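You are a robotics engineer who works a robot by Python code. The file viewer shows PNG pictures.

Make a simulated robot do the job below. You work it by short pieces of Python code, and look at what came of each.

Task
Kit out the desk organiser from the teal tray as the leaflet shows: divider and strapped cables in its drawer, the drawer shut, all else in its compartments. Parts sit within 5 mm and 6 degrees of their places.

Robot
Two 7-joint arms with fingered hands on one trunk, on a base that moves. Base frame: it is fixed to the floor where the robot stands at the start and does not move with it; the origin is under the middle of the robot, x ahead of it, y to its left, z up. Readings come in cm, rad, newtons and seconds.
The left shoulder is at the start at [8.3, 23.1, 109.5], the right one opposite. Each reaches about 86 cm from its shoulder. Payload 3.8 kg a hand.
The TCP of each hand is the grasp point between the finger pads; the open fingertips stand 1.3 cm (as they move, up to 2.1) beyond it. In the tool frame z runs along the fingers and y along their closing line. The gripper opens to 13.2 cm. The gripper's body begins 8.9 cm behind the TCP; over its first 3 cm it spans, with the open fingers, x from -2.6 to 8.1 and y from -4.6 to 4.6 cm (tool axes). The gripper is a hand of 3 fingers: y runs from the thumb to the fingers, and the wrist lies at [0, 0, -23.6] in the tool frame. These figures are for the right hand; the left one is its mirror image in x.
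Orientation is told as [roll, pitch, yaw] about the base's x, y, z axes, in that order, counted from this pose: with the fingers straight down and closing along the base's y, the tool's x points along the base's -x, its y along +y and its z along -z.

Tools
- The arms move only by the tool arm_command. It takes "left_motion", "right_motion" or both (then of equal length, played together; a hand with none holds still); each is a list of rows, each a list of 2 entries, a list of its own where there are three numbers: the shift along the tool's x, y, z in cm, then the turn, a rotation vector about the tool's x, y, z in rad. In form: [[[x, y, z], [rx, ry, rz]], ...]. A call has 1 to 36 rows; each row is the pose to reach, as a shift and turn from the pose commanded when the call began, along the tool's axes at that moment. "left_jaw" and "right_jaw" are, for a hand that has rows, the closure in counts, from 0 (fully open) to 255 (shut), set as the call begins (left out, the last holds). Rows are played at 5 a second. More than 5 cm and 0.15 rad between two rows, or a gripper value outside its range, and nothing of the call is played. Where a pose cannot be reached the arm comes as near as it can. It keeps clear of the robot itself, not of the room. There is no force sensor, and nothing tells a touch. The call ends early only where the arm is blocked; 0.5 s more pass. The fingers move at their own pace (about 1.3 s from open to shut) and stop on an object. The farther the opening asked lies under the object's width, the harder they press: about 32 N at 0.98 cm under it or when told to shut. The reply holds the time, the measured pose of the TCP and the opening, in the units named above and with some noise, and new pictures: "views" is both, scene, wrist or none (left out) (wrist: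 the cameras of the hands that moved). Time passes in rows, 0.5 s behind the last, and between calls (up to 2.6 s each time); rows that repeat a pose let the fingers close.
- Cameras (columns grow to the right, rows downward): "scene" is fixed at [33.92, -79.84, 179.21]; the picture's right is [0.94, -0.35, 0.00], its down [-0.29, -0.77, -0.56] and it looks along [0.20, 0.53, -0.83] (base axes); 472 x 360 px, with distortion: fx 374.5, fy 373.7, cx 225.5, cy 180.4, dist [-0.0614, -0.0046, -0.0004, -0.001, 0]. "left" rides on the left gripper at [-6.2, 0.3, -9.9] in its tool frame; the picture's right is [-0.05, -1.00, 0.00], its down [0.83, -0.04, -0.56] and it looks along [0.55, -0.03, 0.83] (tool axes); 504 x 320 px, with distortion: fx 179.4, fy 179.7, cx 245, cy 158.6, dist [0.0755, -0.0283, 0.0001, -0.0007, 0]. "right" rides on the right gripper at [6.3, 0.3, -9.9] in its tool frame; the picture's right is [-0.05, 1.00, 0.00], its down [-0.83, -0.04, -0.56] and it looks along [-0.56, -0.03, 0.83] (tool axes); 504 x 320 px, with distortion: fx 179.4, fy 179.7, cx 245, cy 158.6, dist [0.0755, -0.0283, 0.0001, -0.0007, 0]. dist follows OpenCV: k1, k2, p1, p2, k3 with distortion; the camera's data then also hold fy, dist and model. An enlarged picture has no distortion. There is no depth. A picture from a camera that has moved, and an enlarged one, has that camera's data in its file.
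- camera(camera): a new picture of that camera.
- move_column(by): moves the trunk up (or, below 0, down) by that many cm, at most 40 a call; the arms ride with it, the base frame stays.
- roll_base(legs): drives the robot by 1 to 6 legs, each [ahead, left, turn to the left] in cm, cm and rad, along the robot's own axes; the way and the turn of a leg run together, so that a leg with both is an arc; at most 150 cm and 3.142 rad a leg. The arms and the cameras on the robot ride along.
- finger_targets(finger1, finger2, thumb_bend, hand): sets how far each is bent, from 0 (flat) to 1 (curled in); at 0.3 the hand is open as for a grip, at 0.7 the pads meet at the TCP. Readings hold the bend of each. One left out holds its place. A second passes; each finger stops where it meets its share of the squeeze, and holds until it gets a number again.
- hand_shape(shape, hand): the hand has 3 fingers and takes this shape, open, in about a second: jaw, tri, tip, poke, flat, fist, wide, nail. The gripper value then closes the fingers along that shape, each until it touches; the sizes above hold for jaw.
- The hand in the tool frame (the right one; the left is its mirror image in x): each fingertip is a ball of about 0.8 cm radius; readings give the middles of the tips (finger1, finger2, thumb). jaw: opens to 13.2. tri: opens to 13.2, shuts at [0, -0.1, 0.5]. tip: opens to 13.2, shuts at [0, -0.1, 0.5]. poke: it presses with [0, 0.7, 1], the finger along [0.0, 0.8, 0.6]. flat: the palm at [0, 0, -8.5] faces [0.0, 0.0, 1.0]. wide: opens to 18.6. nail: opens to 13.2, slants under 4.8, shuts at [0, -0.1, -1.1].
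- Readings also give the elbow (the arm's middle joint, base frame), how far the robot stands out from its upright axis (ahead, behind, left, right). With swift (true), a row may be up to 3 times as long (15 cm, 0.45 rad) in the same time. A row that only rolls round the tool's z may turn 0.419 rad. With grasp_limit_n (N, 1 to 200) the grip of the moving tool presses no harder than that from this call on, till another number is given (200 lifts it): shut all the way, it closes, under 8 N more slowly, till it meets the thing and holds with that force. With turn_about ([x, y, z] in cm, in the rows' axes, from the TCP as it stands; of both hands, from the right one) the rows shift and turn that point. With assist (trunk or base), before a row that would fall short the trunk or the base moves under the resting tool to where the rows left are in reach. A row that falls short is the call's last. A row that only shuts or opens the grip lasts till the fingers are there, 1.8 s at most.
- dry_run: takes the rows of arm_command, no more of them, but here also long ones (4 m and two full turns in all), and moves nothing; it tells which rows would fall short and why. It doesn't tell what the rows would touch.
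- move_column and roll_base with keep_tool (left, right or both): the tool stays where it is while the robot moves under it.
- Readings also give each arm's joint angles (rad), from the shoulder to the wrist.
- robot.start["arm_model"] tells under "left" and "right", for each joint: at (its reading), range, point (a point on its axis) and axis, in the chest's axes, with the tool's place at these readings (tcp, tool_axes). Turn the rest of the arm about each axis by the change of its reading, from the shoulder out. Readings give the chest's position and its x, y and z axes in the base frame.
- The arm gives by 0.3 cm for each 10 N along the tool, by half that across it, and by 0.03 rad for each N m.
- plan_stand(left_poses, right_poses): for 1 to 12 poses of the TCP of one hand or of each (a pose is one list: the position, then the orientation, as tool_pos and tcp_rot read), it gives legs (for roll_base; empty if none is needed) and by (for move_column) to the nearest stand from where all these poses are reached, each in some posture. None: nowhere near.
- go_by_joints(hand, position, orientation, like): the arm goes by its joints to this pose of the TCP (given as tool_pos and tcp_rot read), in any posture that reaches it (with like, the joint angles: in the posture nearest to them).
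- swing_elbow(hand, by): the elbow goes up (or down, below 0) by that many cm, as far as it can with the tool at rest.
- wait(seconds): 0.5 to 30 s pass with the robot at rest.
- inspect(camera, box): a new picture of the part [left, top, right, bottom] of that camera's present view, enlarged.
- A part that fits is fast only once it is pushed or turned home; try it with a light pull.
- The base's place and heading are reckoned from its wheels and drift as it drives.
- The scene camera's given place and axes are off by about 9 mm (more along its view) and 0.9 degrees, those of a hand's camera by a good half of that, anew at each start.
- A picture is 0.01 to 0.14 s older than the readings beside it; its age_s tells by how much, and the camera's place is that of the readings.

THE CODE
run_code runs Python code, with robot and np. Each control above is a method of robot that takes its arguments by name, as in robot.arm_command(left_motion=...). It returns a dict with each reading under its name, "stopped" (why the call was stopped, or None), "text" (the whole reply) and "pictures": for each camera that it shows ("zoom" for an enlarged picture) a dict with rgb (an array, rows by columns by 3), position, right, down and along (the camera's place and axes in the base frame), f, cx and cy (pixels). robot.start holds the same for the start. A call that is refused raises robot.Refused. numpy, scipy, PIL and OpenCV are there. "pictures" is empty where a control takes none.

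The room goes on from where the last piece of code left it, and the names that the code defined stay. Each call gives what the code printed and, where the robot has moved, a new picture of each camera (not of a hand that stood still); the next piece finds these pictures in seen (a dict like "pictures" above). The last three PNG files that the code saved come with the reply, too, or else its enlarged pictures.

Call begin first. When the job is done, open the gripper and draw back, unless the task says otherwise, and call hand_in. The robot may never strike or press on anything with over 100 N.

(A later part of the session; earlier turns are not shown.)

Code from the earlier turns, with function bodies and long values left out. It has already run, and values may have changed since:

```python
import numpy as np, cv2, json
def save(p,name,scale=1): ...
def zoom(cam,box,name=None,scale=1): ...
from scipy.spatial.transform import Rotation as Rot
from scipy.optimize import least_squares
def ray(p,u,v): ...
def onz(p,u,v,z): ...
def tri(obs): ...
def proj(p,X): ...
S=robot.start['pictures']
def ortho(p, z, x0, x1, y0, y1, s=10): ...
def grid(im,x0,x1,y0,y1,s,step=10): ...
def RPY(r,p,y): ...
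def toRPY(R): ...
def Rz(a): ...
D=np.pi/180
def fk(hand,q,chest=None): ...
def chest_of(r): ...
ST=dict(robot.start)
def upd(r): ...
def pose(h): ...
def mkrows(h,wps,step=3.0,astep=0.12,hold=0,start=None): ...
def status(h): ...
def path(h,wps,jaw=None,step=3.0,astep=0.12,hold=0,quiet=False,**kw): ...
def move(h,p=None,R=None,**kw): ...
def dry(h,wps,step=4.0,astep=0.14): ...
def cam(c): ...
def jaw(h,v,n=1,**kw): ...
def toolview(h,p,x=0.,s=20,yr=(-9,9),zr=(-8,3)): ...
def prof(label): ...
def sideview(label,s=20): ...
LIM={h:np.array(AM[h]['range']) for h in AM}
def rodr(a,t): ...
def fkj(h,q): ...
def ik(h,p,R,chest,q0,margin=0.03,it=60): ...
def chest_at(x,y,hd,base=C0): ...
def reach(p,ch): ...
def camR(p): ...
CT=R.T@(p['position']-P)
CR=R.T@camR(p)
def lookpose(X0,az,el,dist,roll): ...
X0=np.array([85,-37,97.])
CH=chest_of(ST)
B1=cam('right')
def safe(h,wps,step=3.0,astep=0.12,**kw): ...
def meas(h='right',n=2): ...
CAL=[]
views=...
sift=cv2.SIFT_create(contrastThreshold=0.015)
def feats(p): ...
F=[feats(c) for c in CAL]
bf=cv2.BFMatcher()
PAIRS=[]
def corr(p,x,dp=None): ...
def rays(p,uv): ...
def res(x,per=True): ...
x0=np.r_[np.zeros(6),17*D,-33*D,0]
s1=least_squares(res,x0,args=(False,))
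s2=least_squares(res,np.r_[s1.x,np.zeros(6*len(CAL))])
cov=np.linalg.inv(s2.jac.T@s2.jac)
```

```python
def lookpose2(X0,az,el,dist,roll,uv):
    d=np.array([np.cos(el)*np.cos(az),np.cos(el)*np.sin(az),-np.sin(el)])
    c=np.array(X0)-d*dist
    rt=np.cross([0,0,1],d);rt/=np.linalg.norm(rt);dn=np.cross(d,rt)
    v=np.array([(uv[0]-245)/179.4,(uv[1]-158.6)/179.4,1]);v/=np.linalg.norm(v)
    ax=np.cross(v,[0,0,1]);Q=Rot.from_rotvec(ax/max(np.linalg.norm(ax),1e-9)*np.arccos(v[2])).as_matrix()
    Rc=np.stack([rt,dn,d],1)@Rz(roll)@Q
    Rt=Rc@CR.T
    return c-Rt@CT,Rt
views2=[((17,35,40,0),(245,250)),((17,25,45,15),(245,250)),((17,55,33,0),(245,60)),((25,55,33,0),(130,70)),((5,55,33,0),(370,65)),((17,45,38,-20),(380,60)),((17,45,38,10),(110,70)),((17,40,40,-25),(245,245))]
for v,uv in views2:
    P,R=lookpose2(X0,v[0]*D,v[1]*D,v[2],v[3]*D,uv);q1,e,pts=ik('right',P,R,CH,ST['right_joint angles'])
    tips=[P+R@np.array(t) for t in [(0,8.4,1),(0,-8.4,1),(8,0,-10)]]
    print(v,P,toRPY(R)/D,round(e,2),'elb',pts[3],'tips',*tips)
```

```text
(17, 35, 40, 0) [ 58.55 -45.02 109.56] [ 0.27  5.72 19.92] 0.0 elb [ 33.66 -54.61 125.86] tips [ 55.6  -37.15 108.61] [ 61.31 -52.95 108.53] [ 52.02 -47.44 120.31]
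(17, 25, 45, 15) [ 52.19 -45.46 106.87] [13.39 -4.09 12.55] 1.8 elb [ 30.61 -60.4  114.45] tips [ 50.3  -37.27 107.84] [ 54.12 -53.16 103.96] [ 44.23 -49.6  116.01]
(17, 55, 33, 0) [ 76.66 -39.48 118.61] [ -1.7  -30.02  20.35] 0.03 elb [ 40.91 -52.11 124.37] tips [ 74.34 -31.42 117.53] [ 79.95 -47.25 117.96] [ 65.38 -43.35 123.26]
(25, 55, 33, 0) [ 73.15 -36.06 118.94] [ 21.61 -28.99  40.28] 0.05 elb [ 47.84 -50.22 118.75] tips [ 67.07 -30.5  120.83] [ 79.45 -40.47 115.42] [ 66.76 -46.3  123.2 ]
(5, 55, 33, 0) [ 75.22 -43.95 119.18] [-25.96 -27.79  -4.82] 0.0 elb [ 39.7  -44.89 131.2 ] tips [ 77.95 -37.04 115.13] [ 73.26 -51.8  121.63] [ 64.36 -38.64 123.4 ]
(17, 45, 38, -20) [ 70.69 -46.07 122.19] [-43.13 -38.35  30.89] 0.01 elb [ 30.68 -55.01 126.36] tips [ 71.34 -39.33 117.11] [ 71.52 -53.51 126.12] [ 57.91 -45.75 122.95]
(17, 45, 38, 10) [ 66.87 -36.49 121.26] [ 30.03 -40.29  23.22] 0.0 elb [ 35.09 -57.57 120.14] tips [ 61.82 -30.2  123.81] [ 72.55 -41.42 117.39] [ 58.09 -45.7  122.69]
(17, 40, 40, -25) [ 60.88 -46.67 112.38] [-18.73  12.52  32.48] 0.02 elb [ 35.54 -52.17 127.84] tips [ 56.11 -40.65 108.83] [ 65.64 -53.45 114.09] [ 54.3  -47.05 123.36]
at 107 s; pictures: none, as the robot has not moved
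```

```python
for v,uv in [views2[i] for i in (0,7,5,4,2,3,6)]:
    P,R=lookpose2(X0,v[0]*D,v[1]*D,v[2],v[3]*D,uv)
    if safe('right',[(P,R)],quiet=True) is None: continue
    upd(robot.wait(seconds=0.5))
    CAL.append(zoom('right',[uv[0]-80,uv[1]-52,uv[0]+80,uv[1]+52]))
move('right',(60,-38,114),RPY(0,-0.1,10*D))
F=[feats(c) for c in CAL];PAIRS=[]
for i in range(len(CAL)):
  for j in range(i+1,len(CAL)):
    m=[a for a,b in bf.knnMatch(F[i][1],F[j][1],k=2) if a.distance<0.75*b.distance]
    if len(m)<20: continue
    a=F[i][0][[x.queryIdx for x in m]];b=F[j][0][[x.trainIdx for x in m]]
    H,inl=cv2.findHomography(a,b,cv2.RANSAC,0.8);inl=inl[:,0]>0
    if inl.sum()>25:
        idx=np.random.permutation(np.where(inl)[0])[:25];PAIRS.append((i,j,a[idx],b[idx]))
print(len(CAL),len(PAIRS))
s2=least_squares(res,np.r_[s2.x[:9],np.zeros(6*len(CAL))],loss='soft_l1');print(s2.x[:3],s2.x[3:6]/D,s2.x[6:8]/D,s2.x[8],np.std(s2.fun)*1.5)
print(np.std(s2.x[9:].reshape(-1,6)*np.array([10,10,10,1000,1000,1000]),0))
cov=np.linalg.inv(s2.jac.T@s2.jac);print(np.sqrt(np.diag(cov))[:3],np.sqrt(np.diag(cov))[3:6]/D)
```

```text
right p [ 59.88 -38.08 114.25] rpy [-0.17 -5.61 10.2 ] w 13.22 q [ 1.27  2.44 -0.53  1.7  -0.89  1.78  2.04] elb [ 34.2  -53.75 127.16] t 123.4
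19 167
[ 0.02  0.17 -0.22] [-0.02  0.46  0.13] [ 18.92 -29.89] 0.9495322451848947 0.3121019738467792
[0.43 0.26 0.33 0.58 0.91 0.85]
[0.03 0.03 0.04] [0.04 0.05 0.06]
at 123 s; pictures: scene, right, 203_zoom.png, 207_zoom.png, 211_zoom.png
```

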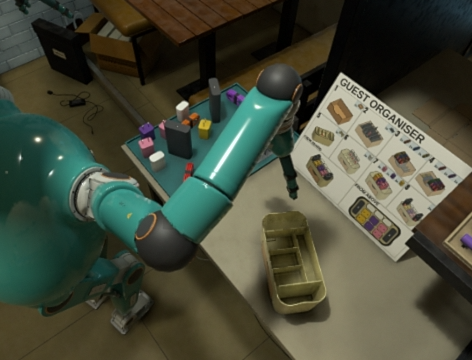

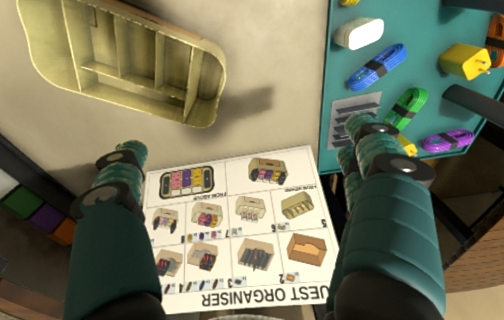

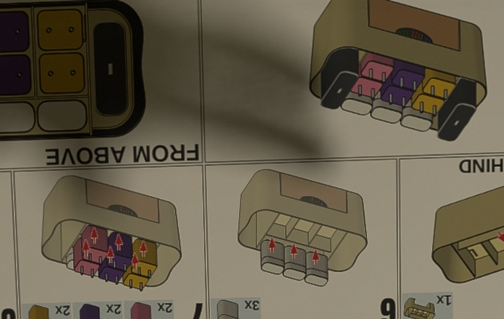

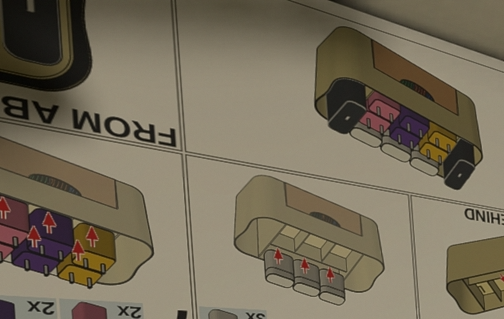

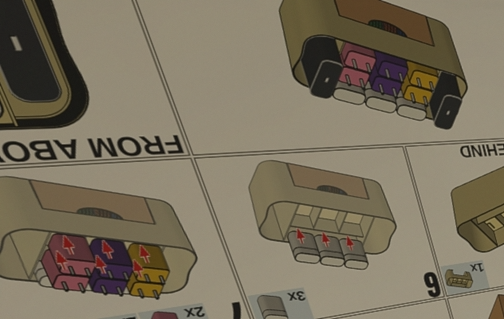

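```python
HE=s2.x[:6].copy();LP=s2.x[6:9].copy()
CRc=CR@Rot.from_rotvec(HE[3:]).as_matrix();CTc=CT+CR@HE[:3]
def rz(box): return corr(zoom('right',box),HE)
def rc(): return corr(cam('right'),HE)
def nowcam():
    P,R=pose('right');Rc=R@CRc
    return dict(position=P+R@CTc,right=Rc[:,0],down=Rc[:,1],along=Rc[:,2],f=179.4,fy=179.7,cx=245,cy=158.6,dist=np.array([0.0755,-0.0283,0.0001,-0.0007,0]))
def zat(X,rad,minw=84):
    c=nowcam();uv=proj(c,X)[0];d=(np.array(X)-c['position'])@c['along']
    hh=max(179.4*rad/d,minw/2*320/504);hw=hh*504/320
    u=np.clip(uv[0],hw,504-hw) if hw<252 else 252;v=np.clip(uv[1],hh,320-hh) if hh<160 else 160
    return rz([max(0,u-hw),max(0,v-hh),min(504,u+hw),min(320,v+hh)])
def planeview(p,O,ex,ey,xr,yr,s):
    xs=np.arange(xr[0],xr[1],1/s);ys=np.arange(yr[0],yr[1],1/s)
    X,Y=np.meshgrid(xs,ys)
    W=np.array(O)+X.ravel()[:,None]*np.array(ex)+Y.ravel()[:,None]*np.array(ey)
    uv=proj(p,W).reshape(X.shape+(2,)).astype(np.float32)
    return cv2.remap(p['rgb'],uv[...,0],uv[...,1],cv2.INTER_CUBIC)
def bright(im,g=0.7): return (255*(im/255.)**g).astype(np.uint8)
nL=np.array([np.cos(LP[1])*np.cos(LP[0]),np.cos(LP[1])*np.sin(LP[0]),np.sin(LP[1])]);OL=X0+nL*LP[2]
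exL=np.cross(nL,[0,0,1]);exL/=np.linalg.norm(exL);eyL=np.cross(nL,exL)
print(exL,eyL)
Xa=OL+exL*10+eyL*5
P,R=lookpose(Xa,22*D,42*D,28,0);print(P);safe('right',[(P,R)])
za=zat(Xa,6.0)
LA=planeview(za,Xa,exL,eyL,(-10,10),(-6,6),50);save(bright(LA),'a.png')
Xb=OL+exL*13+eyL*-14
zb=zat(Xb,8.0);save(bright(planeview(zb,Xb,exL,eyL,(-12.5,12.5),(-7,7),40)),'b.png')
```

```text
[ 0.32 -0.95  0.  ] [-0.47 -0.16 -0.87]
[ 75.11 -51.6  102.93]
right p [ 75.43 -51.81 102.65] rpy [ -0.63 -14.21  24.81] w 13.22 q [ 1.41  2.22 -1.09  1.25 -1.04  1.43  1.26] elb [ 40.2  -54.88 121.22] t 125.6
at 126 s; pictures: scene, right, a.png, b.png
```

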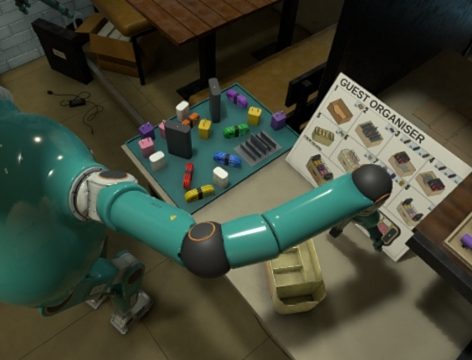

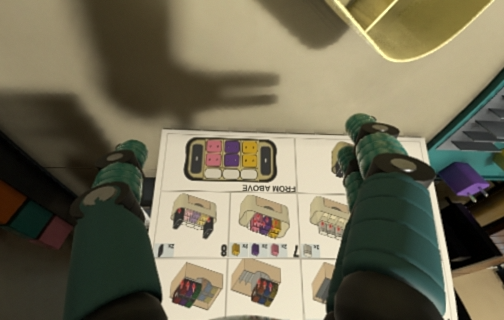

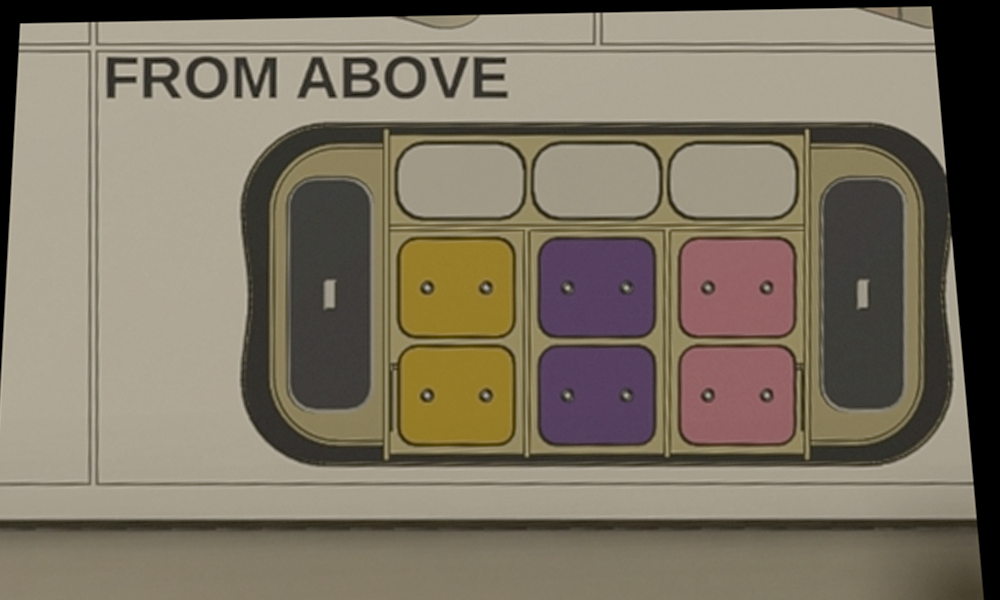

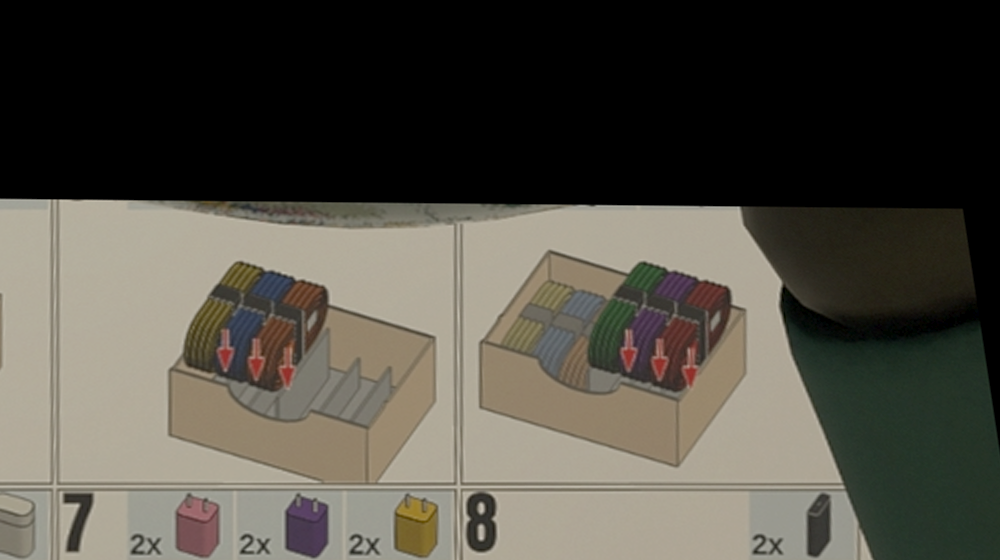

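```python
safe('right',[((71,-48,110),None),((57,-50,110),RPY(0,0.25,-10*D))])
meas();Xo=np.array([59,-53,97.])
O1=zat(Xo,8.5);save(bright(O1['rgb']),'a.png',2)
safe('right',[((44,-48,104),RPY(0,-0.25,-10*D))])
meas();O2=zat([55,-52,93],8.5);save(bright(O2['rgb']),'b.png',2)
safe('right',[((44,-48,104),None),((41,-48,98),RPY(0,-0.4,-10*D))])
meas();O3=zat([54,-52,91],4.8);save(bright(O3['rgb']),'c.png',2)
```

```text
right p [ 56.76 -49.66 110.08] rpy [  0.17  14.32 -10.08] w 13.22 q [ 1.28  2.48 -0.93  1.48 -0.83  1.95  1.98] elb [ 33.24 -54.43 126.82] t 128.3
NOT DONE: right hand would fall short: row 2, 3, 4, 5 (row 2: joint 2, 6 at its end (1 is at the shoulder); short by 1.1 cm and 0.035 rad; another posture of the arm reaches the last pose; with assist the robot looks for a place from which the rows are in reach)
NOT DONE: right hand would fall short: row 3, 4, 5, 6, 7, 8, 9, 10, 11 (row 3: joint 2, 6 at its end (1 is at the shoulder); short by 2.3 cm and 0.0 rad; the last pose is in reach with the trunk moved by -5.0 cm; with assist the robot looks for a place from which the rows are in reach)
at 131 s; pictures: scene, right, a.png, b.png, c.png
```

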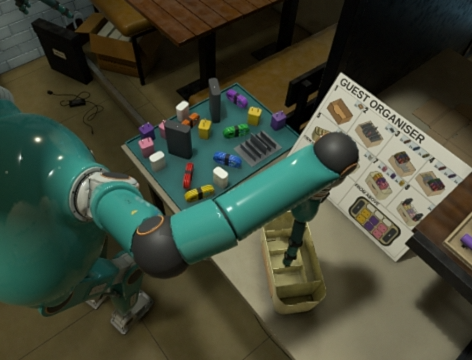

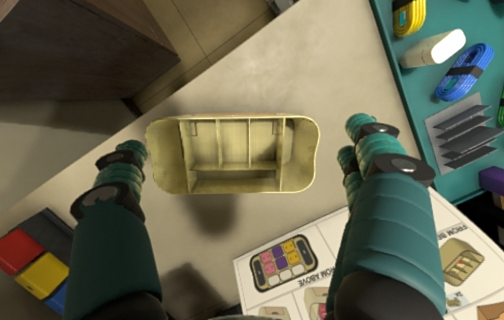

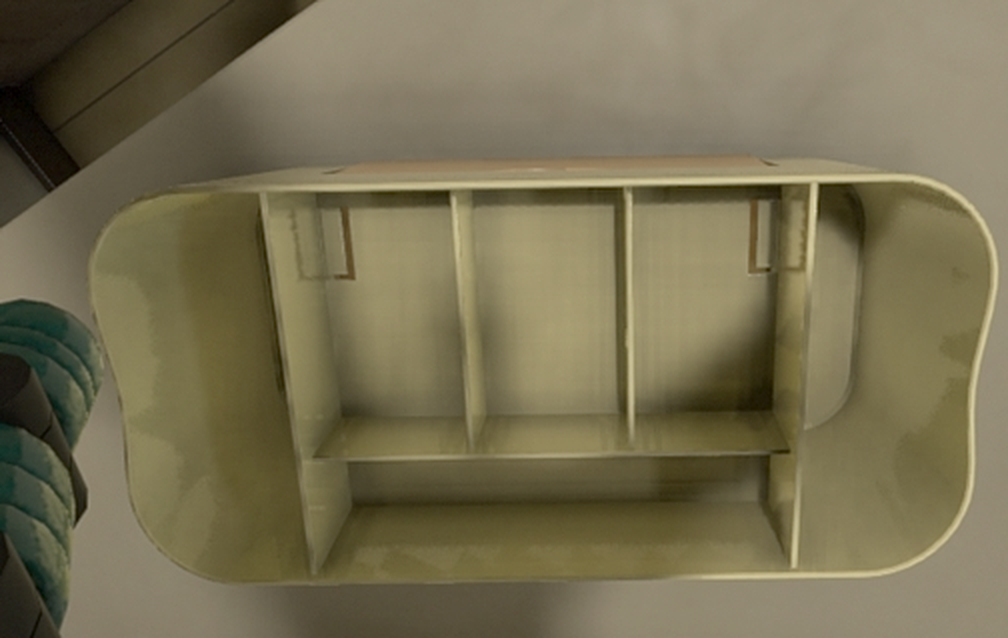

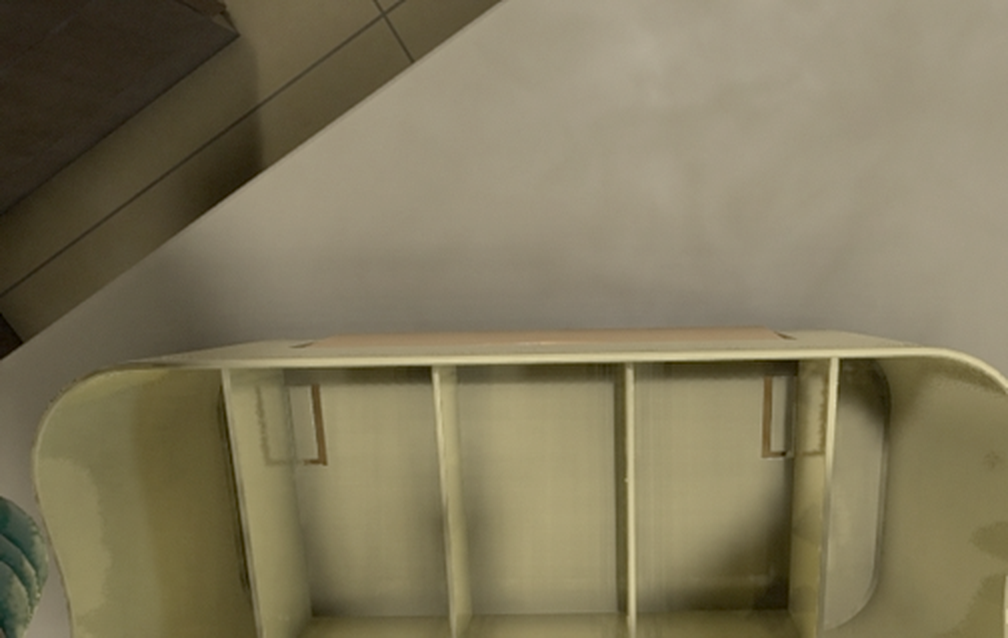

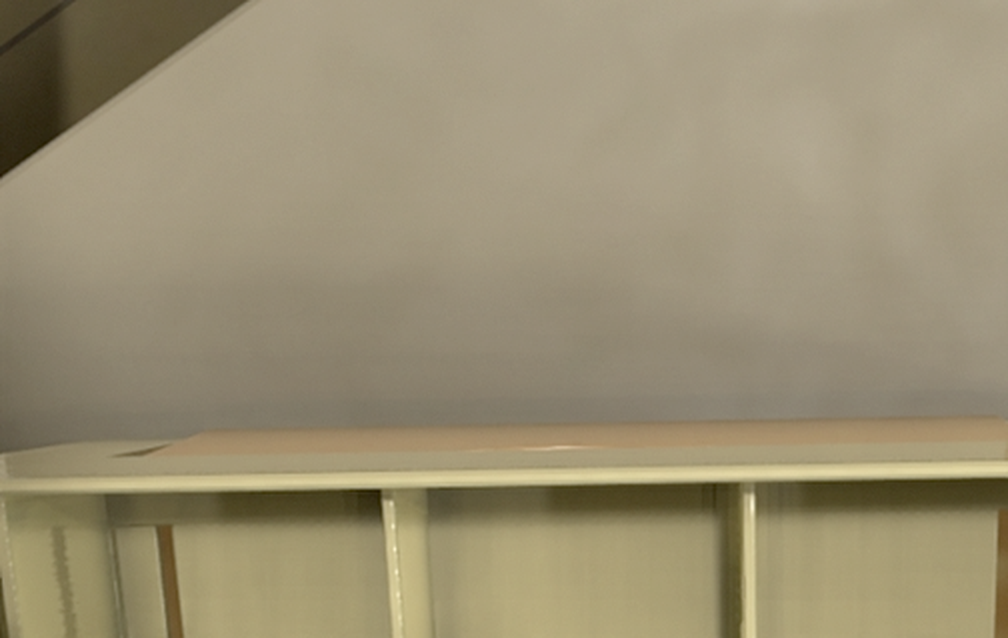

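```python
r=upd(robot.move_column(by=10.0));print(r['text'])
C1=chest_of(ST)
print(fk('right',ST['right_joint angles'],C1)[2])
```

```text
clock: 133.1
left_tool_pos: [18.76, 35.71, 125.65]
left_tcp_rot: [-0.001, -0.492, 0.954]
left_gripper_width: 13.18
left_shape: jaw
left_bend: [0.3, 0.3, 0.3]
left_fingertips: [[-1.18, 7.43, 0.5], [1.16, 7.42, 0.51], [-0.03, -7.54, 0.4]]
left_joint angles: [1.677, 1.543, -0.614, 2.009, -1.454, 2.004, -0.353]
left_elbow: [-10.08, 36.78, 129.35]
right_tool_pos: [56.87, -49.67, 119.95]
right_tcp_rot: [-0.006, 0.251, -0.176]
right_gripper_width: 13.22
right_shape: jaw
right_bend: [0.3, 0.3, 0.3]
right_fingertips: [[1.14, 7.34, 0.52], [-1.18, 7.35, 0.45], [-0.02, -7.47, 0.39]]
right_joint angles: [0.421, 2.433, -0.616, 1.358, -0.635, 1.803, 1.88]
right_elbow: [32.63, -52.58, 140.94]
trunk travel left (down, up): [-47.5, 0.6]
robot x, y, heading: [5.14, -14.84, 0.607]
stands out: [44.2, 28.0, 58.3, 67.5]
chest position: [4.43, -15.42, 117.69]
chest axes: [[0.8112, 0.5613, -0.164], [-0.569, 0.8223, -0.0002], [0.1347, 0.0935, 0.9865]]
[[ 15.95 -28.6  117.37]
 [ 20.55 -33.75 117.4 ]
 [ 23.43 -39.57 124.56]
 [ 32.96 -52.38 140.78]
 [ 42.68 -53.08 142.92]
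 [ 62.75 -50.52 142.7 ]
 [ 61.38 -50.3  137.38]]
at 133 s; pictures: scene, right, left
```

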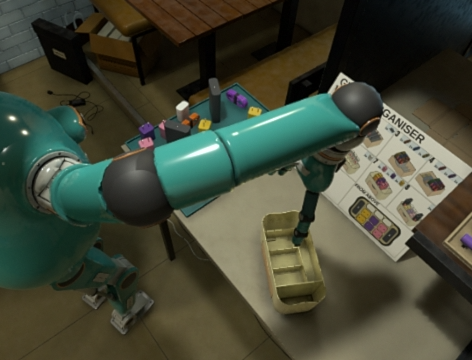

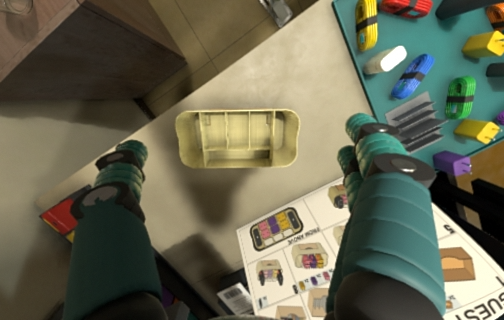

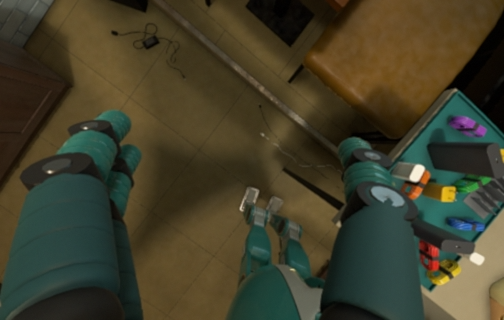

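```python
if safe('right',[((48,-49,109),RPY(0,0,-10*D)),((45,-48,104),RPY(0,-0.15,-10*D))]):
    meas();O2=zat([55,-52,93],8.5);save(bright(O2['rgb']),'b.png',2)
if safe('right',[((45,-48,96),RPY(0,-0.45,-10*D))]):
    meas();O3=zat([54,-52,91],5.5);save(bright(O3['rgb']),'c.png',2)
```

```text
NOT DONE: right hand would fall short: row 6, 7 (row 6: joint 2 at its end (1 is at the shoulder); short by 2.5 cm and 0.07 rad; another posture of the arm reaches the last pose; with assist the robot looks for a place from which the rows are in reach)
NOT DONE: right hand would fall short: row 5, 6, 7, 8, 9 (row 5: joint 2 at its end (1 is at the shoulder); short by 0.5 cm and 0.017 rad; the last pose is in reach with the trunk moved by -20.0 cm; with assist the robot looks for a place from which the rows are in reach)
at 133 s; pictures: scene
```

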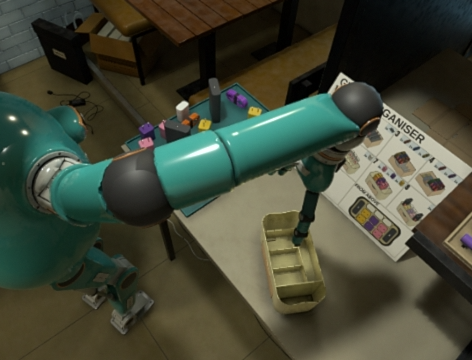

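```python
r=upd(robot.roll_base(legs=[[0,0,-0.607],[-3,-4,0]],keep_tool='right'));print(r['stopped'],ST['robot x, y, heading'],ST['chest position']);status('right');status('left')
if safe('right',[((48,-49,109),RPY(0,0,-10*D)),((44,-48,104),RPY(0,-0.2,-10*D))]):
    meas();O2=zat([55,-52,93],8.5);save(bright(O2['rgb']),'b.png',2)
if safe('right',[((45,-49,94),RPY(0,-0.6,-10*D))]):
    meas();O3=zat([54,-52,91],5.5);save(bright(O3['rgb']),'c.png',2)
```

```text
None [5.34, -15.26, 0.305] [4.02, -15.2, 117.91]
right p [ 56.84 -49.62 120.16] rpy [-0.17 14.61 -9.85] w 13.22 q [-0.49  2.58  0.24  0.97 -0.5   1.84  1.79] elb [ 33.06 -50.26 139.71] t 136.2
left p [ 32.73  29.38 125.92] rpy [ -0.17 -28.59  37.82] w 13.18 q [ 1.67  1.54 -0.62  2.01 -1.46  2.   -0.35] elb [  5.38  39.02 129.73] t 136.2
right p [ 44.15 -48.16 103.96] rpy [ -0.06 -11.46  -9.97] w 13.22 q [ 0.75  2.44 -0.76  2.39 -1.17  0.95  2.47] elb [ 16.49 -60.75 139.54] t 138.3
NOT DONE: right hand would fall short: row 2, 3, 4 (row 2: joint 2, 4 at its end (1 is at the shoulder); short by 1.4 cm and 0.052 rad; the last pose is in reach with the trunk moved by -25.0 cm; with assist the robot looks for a place from which the rows are in reach)
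at 139 s; pictures: scene, right, left, b.png
```

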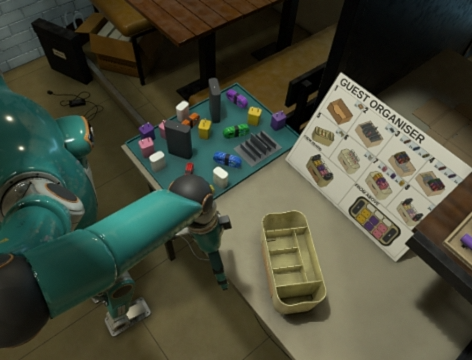

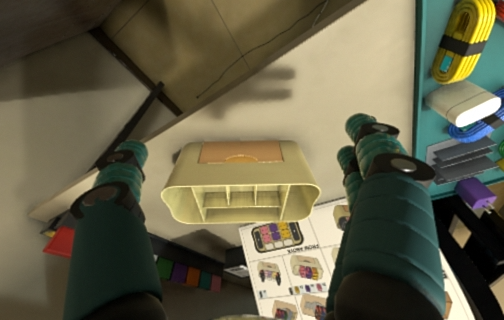

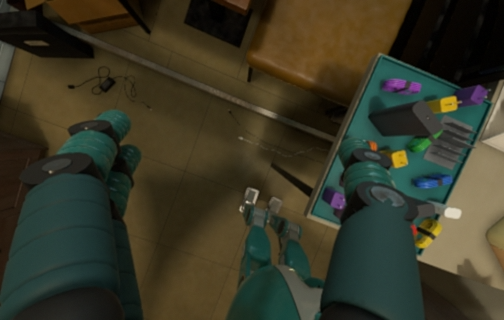

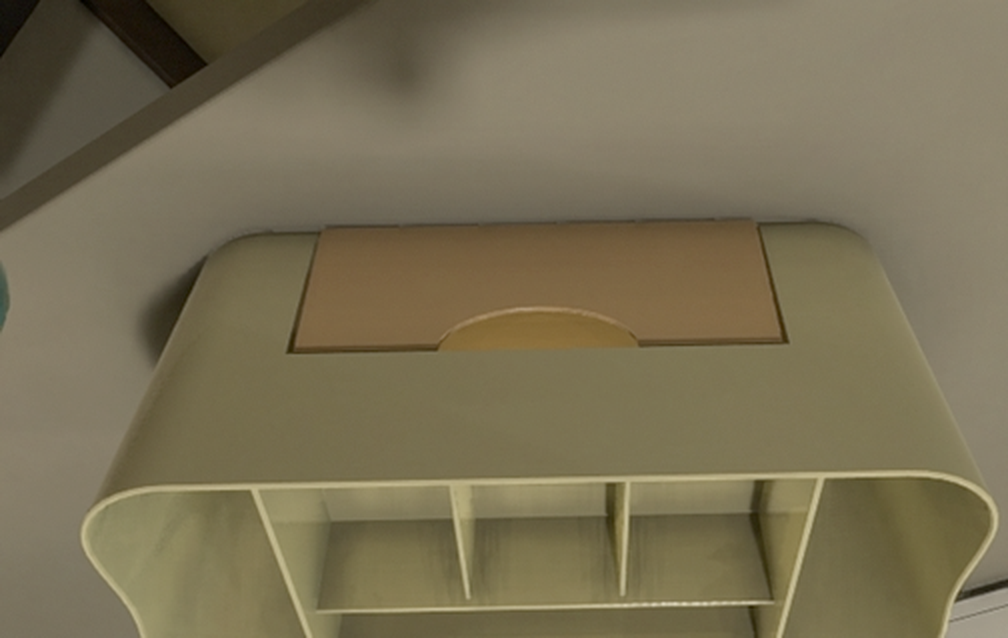

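```python
pl=cam('left')
a=grid(ortho(pl,0,-120,80,-120,100,2.2),-120,80,-120,100,2.2,20)
b=grid(ortho(S['left'],0,-120,80,-120,100,2.2),-120,80,-120,100,2.2,20)
save(bright(np.hstack([a,b])),'a.png')
```

```text
at 139 s; pictures: a.png
```

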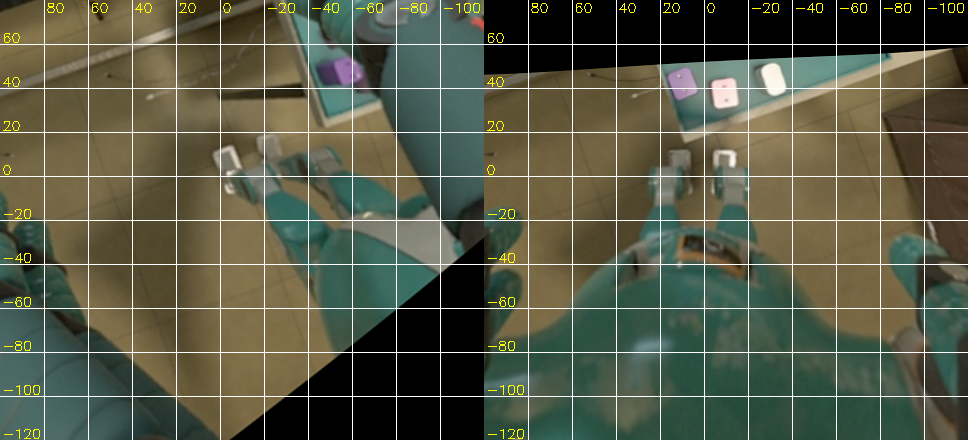

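```python
def base(legs,**kw):
    r=upd(robot.roll_base(legs=legs,**kw));t=r['text'].split('\n')
    print([l for l in t if ':' not in l[:32]],r['stopped'],ST['robot x, y, heading']);return r
safe('right',[((44,-42,108),RPY(0,-0.2,0))])
base([[-14,0,0]],keep_tool='right');status('right')
base([[0,0,-0.305]]);status('right')
```

```text
right p [ 43.91 -41.85 107.85] rpy [  0.06 -11.8   -0.4 ] w 13.22 q [ 0.75  2.33 -0.46  2.4  -1.09  1.13  2.49] elb [ 18.41 -62.03 138.29] t 140.4
[] None [-8.42, -18.56, 0.303]
right p [ 43.92 -42.   107.89] rpy [  0.11 -11.69  -0.29] w 13.22 q [-0.28  2.41  0.38  1.85 -0.99  1.06  2.35] elb [ 15.97 -59.18 139.38] t 146.3
[] None [-8.39, -19.3, -0.002]
right p [ 34.5  -56.53 107.79] rpy [  0.29 -11.57 -17.7 ] w 13.22 q [-0.28  2.41  0.38  1.86 -1.    1.06  2.35] elb [  2.71 -64.58 139.85] t 147.8
at 148 s; pictures: scene, right, left
```

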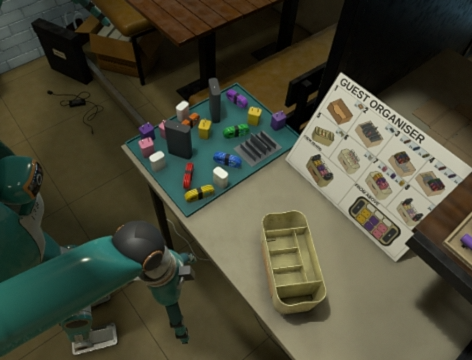

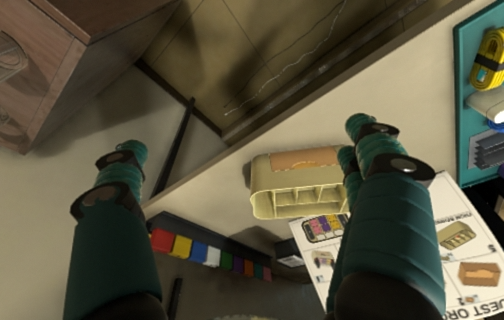

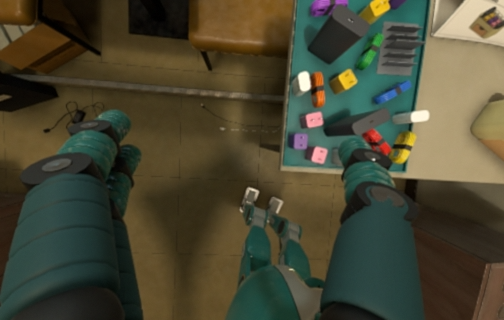

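```python
if safe('right',[((40,-49,106),RPY(0,-0.4,-10*D)),((44,-49,95),RPY(0,-0.6,-10*D))]):
    meas();O3=zat([54,-52,93],7.0);save(bright(O3['rgb']),'a.png',2)
    O3b=zat([54,-52,91],2.0);save(bright(O3b['rgb']),'b.png',2)
if safe('right',[((43,-49,104),RPY(0,-0.3,-10*D)),((50,-49,108),RPY(0,-0.05,-10*D))]):
    meas();O4=zat([57,-52,95],8.0);save(bright(O4['rgb']),'c.png',2)
```

```text
NOT DONE: right hand would fall short: row 8 (row 8: joint 1, 7 at its end (1 is at the shoulder); short by 1.0 cm and 0.017 rad; another posture of the arm reaches the last pose; with assist the robot looks for a place from which the rows are in reach)
NOT DONE: right hand would fall short: row 6, 7 (row 6: joint 1, 2 at its end (1 is at the shoulder); short by 2.8 cm and 0.087 rad; another posture of the arm reaches the last pose; with assist the robot looks for a place from which the rows are in reach)
at 148 s; pictures: scene
```

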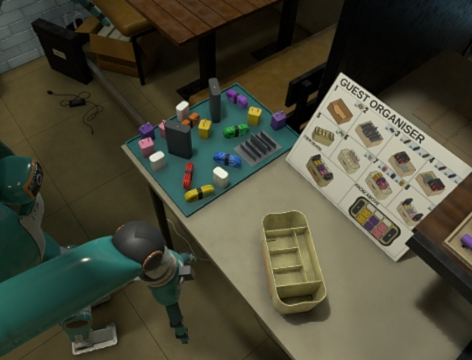

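```python
def swing(by,h='right'):
    r=upd(robot.swing_elbow(hand=h,by=by));t=r['text'].split('\n');print([l for l in t if ':' not in l[:32]],r['stopped']);status(h)
swing(-25)
def manifold(p,R,ch=None,n=40,h='right'):
    ch=ch or chest_of(ST);out=[];rng=np.random.default_rng(0)
    for i in range(n):
        q0=rng.uniform(LIM[h][:,0],LIM[h][:,1])*np.array([1,1,.7,1,.8,1,1]);q,e,pts=ik(h,p,R,ch,q0,margin=0.0,it=60)
        if e<0.1: out.append((min((q-LIM[h][:,0]).min(),(LIM[h][:,1]-q).min()),q,pts[3]))
    out.sort(key=lambda t:-t[0]);return out
for m,q,e in manifold((44,-49,95),RPY(0,-0.6,-10*D))[:8]: print(round(m,2),q,e)
```

```text
['right hand out of reach, approached as far as the arm can: row 1'] None
right p [ 34.55 -56.7  107.89] rpy [  0.34 -11.8  -17.82] w 13.22 q [-0.74  2.14  1.13  1.86 -1.29  1.4   2.51] elb [  4.14 -70.03 131.27] t 149.7
0.4 [ 0.92  1.21 -0.61  2.11  0.86 -1.5  -0.43] [ 12.45 -69.78 109.79]
0.4 [ 0.92  1.21 -0.61  2.11  0.86 -1.5  -0.43] [ 12.45 -69.78 109.81]
0.4 [ 0.82  1.08 -0.44  2.1   0.79 -1.61 -0.53] [ 12.31 -68.43 105.71]
0.36 [ 2.14  1.35 -2.2   2.12  0.98 -0.86  0.07] [ 14.9  -65.77 131.11]
0.31 [ 0.9   1.19 -0.58  2.11 -2.29  1.52  2.7 ] [ 12.42 -69.59 109.07]
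0.15 [ 0.7   0.73 -0.13  2.1  -2.6   1.86  2.3 ] [ 12.35 -61.99  96.68]
0.15 [ 2.29  1.27 -2.42  2.11  0.97 -0.75  0.18] [ 15.53 -63.45 133.96]
0.07 [ 2.35  1.23 -2.49  2.11 -2.19  0.7  -2.92] [ 15.82 -62.31 135.1 ]
at 150 s; pictures: scene
```

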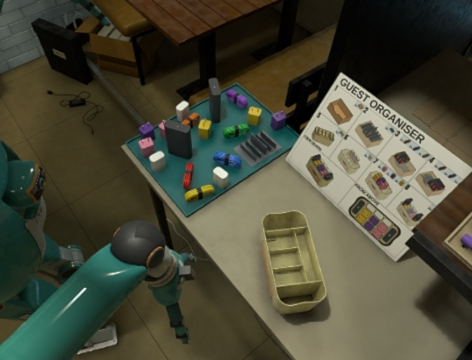

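```python
Pm,Rm=np.array([34,-42,120.]),RPY(0,-0.6,-10*D)
safe('right',[((33,-46,119),RPY(0,-0.5,-10*D))])
ms=manifold(Pm,Rm,n=60)
for m,q,e in ms[:12]: print(round(m,2),q,e)
```

```text
right p [ 33.08 -45.97 119.14] rpy [ -0.11 -28.65  -9.68] w 13.22 q [-0.47  2.24  1.29  2.05 -1.31  1.47  2.74] elb [  3.87 -67.23 135.4 ] t 151.4
0.27 [ 2.57  1.49 -1.71  2.24  1.7  -1.46 -0.17] [  7.76 -66.49 137.41]
0.27 [ 2.57  1.49 -1.71  2.24  1.7  -1.46 -0.17] [  7.75 -66.49 137.42]
0.27 [ 2.54  1.49 -1.67  2.24  1.7  -1.47 -0.17] [  8.04 -66.59 137.08]
0.27 [ 2.37  1.49 -1.46  2.24  1.68 -1.55 -0.16] [  9.41 -67.03 135.38]
0.23 [-0.74  2.33  1.63  2.08  1.68 -1.54 -0.24] [  7.66 -66.04 134.44]
0.14 [-0.09  2.43  0.88  2.1  -1.25  1.24  2.84] [  2.3  -63.11 140.57]
0.13 [-0.3   2.36  1.14  2.09 -1.34  1.35  2.87] [  4.37 -64.6  138.31]
0.09 [ 0.03  2.48  0.74  2.1  -1.2   1.16  2.81] [  0.94 -61.86 141.97]
0.08 [-1.07  2.36  2.    2.09 -1.56  1.69  2.92] [ 10.18 -66.37 131.25]
0.04 [ 0.1   2.53  0.63  2.11 -1.15  1.09  2.78] [ -0.16 -60.67 143.07]
0.02 [ 1.69  1.27 -0.59  2.22  1.54 -1.99 -0.14] [ 17.37 -65.98 125.7 ]
0.01 [ 2.96  1.42 -2.19  2.23 -1.37  1.26  2.93] [  4.27 -64.48 141.65]
at 151 s; pictures: scene, right
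```

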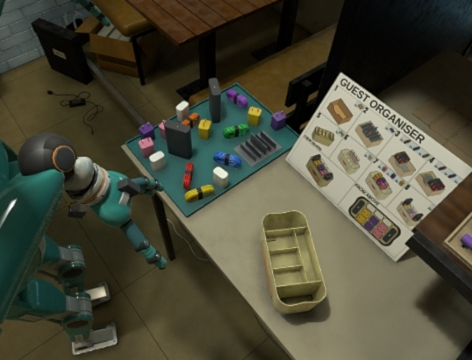

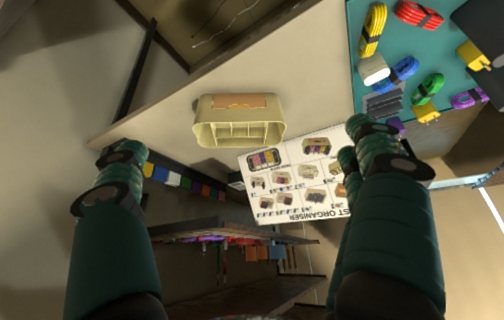

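```python
def Rhook(el,yaw): return Rz(yaw)@np.array([[0,1,0],[np.sin(el),0,np.cos(el)],[np.cos(el),0,-np.sin(el)]]).T
Rh=Rhook(55*D,-10*D);print(toRPY(Rh)/D)
for P in [(38,-44,118),(57,-52,94),(47,-50,94)]:
    print(P)
    last=None
    for m,q,e in manifold(P,Rh,n=40)[:7]: print('  ',round(m,2),q,e)
```

```text
[  35.    0. -100.]
(38, -44, 118)
   0.34 [ 1.97  1.47 -1.12  2.17  1.53 -1.62  1.32] [ 12.31 -68.01 130.49]
   0.34 [ 2.43  1.5  -1.69  2.17  1.59 -1.4   1.33] [  9.   -67.09 135.62]
   0.3 [ 1.81  1.42 -0.92  2.16 -1.65  1.71 -1.82] [ 13.78 -67.97 128.26]
   0.24 [-0.81  2.33  1.57  2.01  1.59 -1.45  1.26] [  8.29 -66.37 133.41]
   0.24 [-0.71  2.33  1.46  2.02  1.62 -1.41  1.26] [  7.67 -66.1  134.35]
   0.22 [ 1.71  1.37 -0.78  2.16 -1.68  1.79 -1.83] [ 15.   -67.74 126.4 ]
   0.19 [ 1.67  1.36 -0.74  2.16  1.45 -1.82  1.31] [ 15.4  -67.63 125.78]
(57, -52, 94)
   0.84 [ 1.29  1.14 -1.01  1.55  0.99 -1.17  0.95] [ 18.57 -65.92 114.06]
   0.77 [ 1.41  1.18 -1.21  1.55 -2.09  1.08 -2.13] [ 18.81 -65.92 116.86]
   0.72 [ 1.82  1.19 -1.84  1.56  1.23 -0.8   1.17] [ 19.86 -63.73 124.79]
   0.71 [ 1.14  1.04 -0.74  1.54  0.87 -1.3   0.85] [ 18.32 -65.15 109.78]
   0.68 [ 1.25  1.12 -0.94  1.55 -2.18  1.2  -2.21] [ 18.49 -65.82 113.02]
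   0.68 [ 1.11  1.01 -0.68  1.54  0.84 -1.33  0.82] [ 18.29 -64.82 108.8 ]
   0.64 [ 1.19  1.08 -0.83  1.55 -2.23  1.25 -2.25] [ 18.38 -65.53 111.28]
(47, -50, 94)
   0.51 [ 1.03  1.24 -0.77  2.   -2.26  1.36 -2.  ] [ 13.51 -69.7  111.84]
   0.51 [ 1.14  1.3  -0.92  2.   -2.23  1.29 -1.94] [ 13.73 -69.93 114.41]
   0.51 [ 0.89  1.11 -0.54  1.99  0.8  -1.5   1.02] [ 13.19 -68.49 106.93]
   0.51 [ 1.19  1.33 -1.    2.01  0.92 -1.26  1.23] [ 13.83 -69.96 115.64]
   0.5 [ 1.46  1.39 -1.36  2.01  0.97 -1.12  1.34] [ 14.44 -69.43 120.48]
   0.5 [ 0.88  1.1  -0.52  1.99  0.79 -1.51  1.01] [ 13.18 -68.38 106.64]
   0.42 [ 2.07  1.32 -2.15  2.01  0.99 -0.82  1.58] [ 16.08 -65.56 129.64]
at 151 s; pictures: none, as the robot has not moved
```

```python
def gbj(P,R,like=None,h='right'):
    kw={} if like is None else {'like':[float(x) for x in like]}
    r=upd(robot.go_by_joints(hand=h,position=[float(x) for x in P],orientation=[float(x) for x in toRPY(R)],**kw))
    t=r['text'].split('\n');print([l for l in t if ':' not in l[:32]],r['stopped']);status(h)
try: gbj((34,-42,119),Rh,[1.97,1.47,-1.12,2.17,1.53,-1.62,1.32])
except robot.Refused as e: print('refused',e)
```

```text
[] None
right p [ 33.97 -41.96 119.07] rpy [ 34.89   0.17 -99.87] w 13.22 q [ 2.04  1.46 -1.15  2.27  1.6  -1.64  1.44] elb [ 11.23 -67.65 132.44] t 157.4
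at 157 s; pictures: scene, right
```

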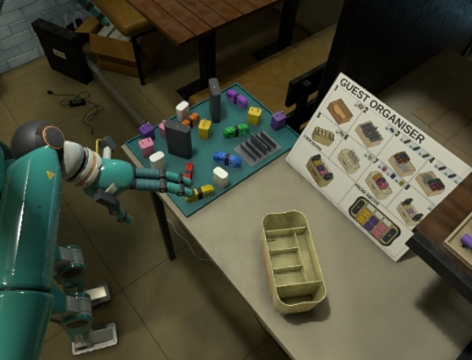

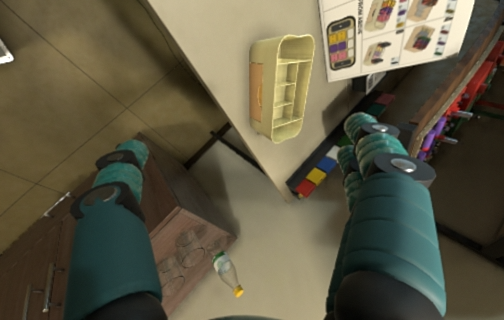

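```python
B2=rc()
if safe('right',[((40,-49,108),RPY(0,-0.4,-10*D))]):
    B3=rc()
if safe('right',[((44,-49,95),RPY(0,-0.6,-10*D))]):
    meas();O3=zat([54,-52,93],7.0);save(bright(O3['rgb']),'a.png',2)
    O3b=zat([54,-52,91],2.0);save(bright(O3b['rgb']),'b.png',2)
if safe('right',[((43,-49,104),RPY(0,-0.3,-10*D)),((50,-49,108),RPY(0,-0.05,-10*D))]):
    meas();O4=zat([57,-52,95],8.0);save(bright(O4['rgb']),'c.png',2)
for z in (70,80,90,100): print(onz(B2,222,258,z),onz(B2,238,293,z+22))
```

```text
right p [ 40.13 -48.97 107.98] rpy [ -0.06 -23.09 -10.2 ] w 13.22 q [ 1.76  1.51 -1.29  2.04  1.53 -1.42 -0.44] elb [ 11.11 -69.64 127.74] t 160.7
right p [ 43.87 -49.04  94.83] rpy [ -0.34 -34.32  -9.74] w 13.22 q [ 1.51  1.42 -1.44  2.12  0.97 -1.14 -0.15] elb [ 13.45 -69.65 122.33] t 162.2
right p [ 49.95 -49.24 107.93] rpy [  0.17  -2.86 -10.03] w 13.22 q [ 1.81  1.07 -1.34  1.16  1.74 -1.67 -0.91] elb [ 21.81 -60.15 126.99] t 165.1
[  28.8  -142.98   70.  ] [  27.2  -136.18   92.  ]
[  28.95 -124.18   80.  ] [  27.89 -107.65  102.  ]
[  29.1  -105.38   90.  ] [ 28.58 -79.12 112.  ]
[ 29.25 -86.58 100.  ] [ 29.27 -50.59 122.  ]
at 166 s; pictures: scene, right, a.png, b.png, c.png
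```

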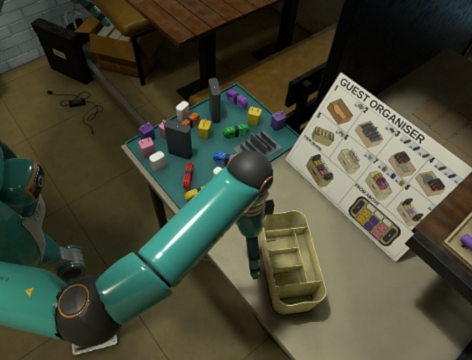

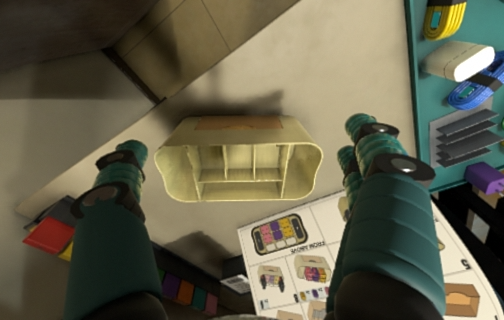

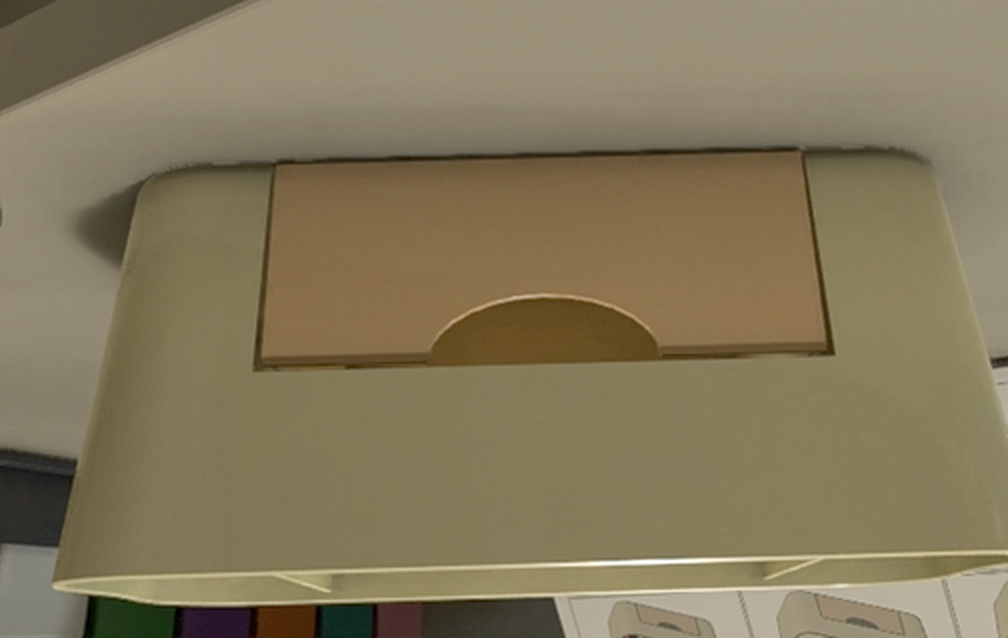

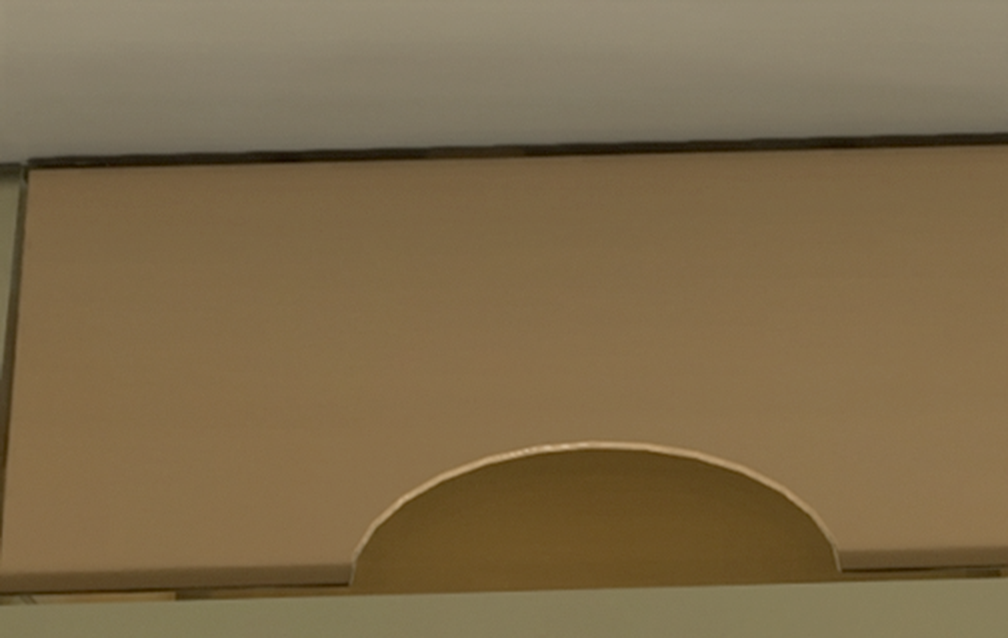

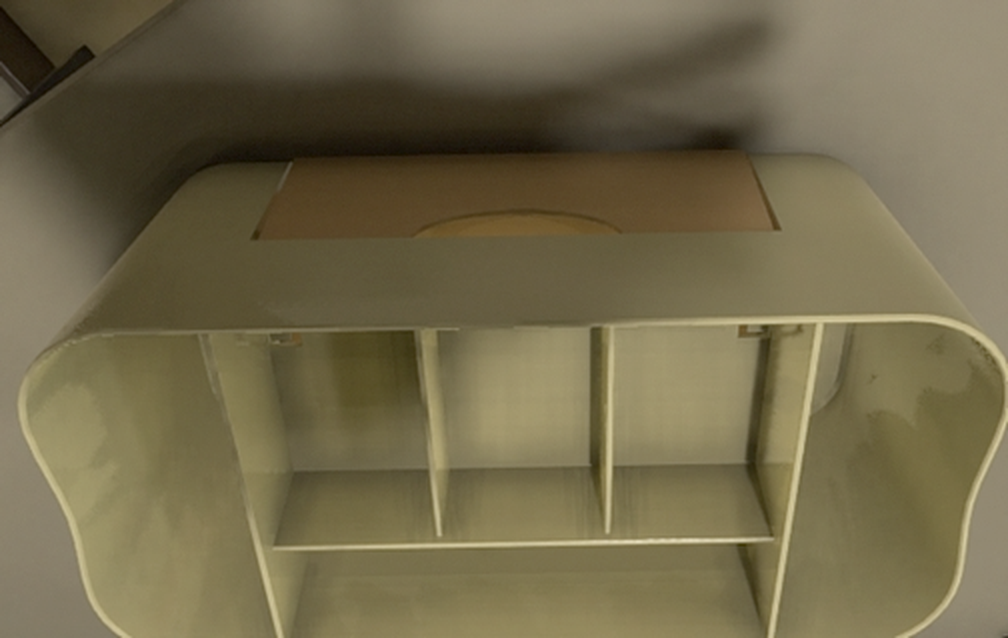

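```python
def h2(U,V,s=2): return (U+.5)/s-.5,(V+.5)/s-.5
def t2(*obs,s=2): return tri([(p,*h2(U,V,s)) for p,U,V in obs])
K={}
K['cavR']=t2((O3,253,371),(O4,251,239));K['cavL']=t2((O3,835,354),(O4,781,230))
K['botR']=t2((O3,275,164),(O4,293,158));K['botL']=t2((O3,801,151),(O4,746,150))
K['notch']=t2((O3,545,294),(O4,522,210))
K['rimR']=t2((O3,272,574),(O4,204,334));K['rimL']=t2((O3,826,556),(O4,820,322))
for k,v in K.items(): print(k,v)
if safe('right',[((54,-50,107),RPY(0,0.15,-10*D))]):
    meas();O5=zat([59,-52,96],8.2);save(bright(O5['rgb']),'c.png',2)
```

```text
cavR (array([ 54.25, -57.95,  93.39]), [0.01, 0.01])
cavL (array([ 57.06, -44.84,  93.37]), [0.01, 0.01])
botR (array([ 54.43, -57.92,  88.03]), [0.04, 0.04])
botL (array([ 57.18, -44.93,  88.04]), [0.02, 0.02])
notch (array([ 55.84, -51.35,  91.65]), [0.03, 0.03])
rimR (array([ 54.28, -57.59,  97.93]), [0.4, 0.4])
rimL (array([ 56.97, -45.2 ,  97.87]), [0.43, 0.43])
NOT DONE: right hand would fall short: row 2 (row 2: the arm is stretched; short by 0.7 cm and 0.035 rad; the last pose is in reach with the trunk moved by -5.0 cm; with assist the robot looks for a place from which the rows are in reach)
at 166 s; pictures: scene
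```

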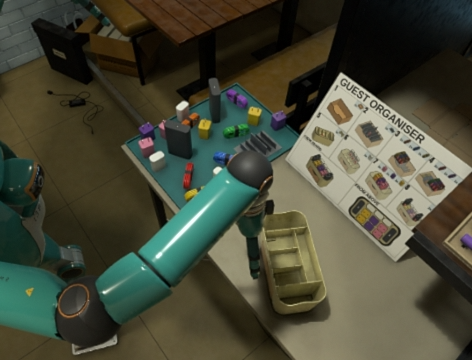

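```python
safe('right',[((40,-49,108),RPY(0,-0.3,-10*D))])
upd(robot.finger_targets(finger1=0.55,finger2=0.0,thumb_bend=0.55,hand='right'));meas();print(ST['right_bend'],ST['right_fingertips'])
P,R=pose('right');tips=np.array(ST['right_fingertips'])
ims=[]
for k in (2,0):
    z=zat(P+R@(tips[k]+[0,0,-0.5]),1.5)
    im=z['rgb'].copy();im=cv2.resize(bright(im),None,fx=2,fy=2,interpolation=cv2.INTER_CUBIC)
    c=P+R@tips[k];d=c-z['position'];d/=np.linalg.norm(d);e1=np.cross(d,[0,0,1]);e1/=np.linalg.norm(e1);e2=np.cross(d,e1)
    for a in np.arange(0,6.3,0.1):
        uv=proj(z,c+0.8*(np.cos(a)*e1+np.sin(a)*e2))[0]*2+0.5;cv2.circle(im,(int(uv[0]),int(uv[1])),1,(255,0,0),-1)
    ims.append(im)
save(ims[0],'a.png');save(ims[1],'b.png')
```

```text
right p [ 40.  -48.7 108.1] rpy [  0.06 -17.19 -10.08] w 13.22 q [ 1.78  1.46 -1.3   1.94  1.63 -1.48 -0.5 ] elb [ 12.21 -69.22 128.28] t 167.8
[0.55, 0.0, 0.55] [[1.25, 3.24, 0.52], [-1.29, 10.43, -1.21], [0.0, -3.32, 0.38]]
at 170 s; pictures: scene, right, a.png, b.png
```

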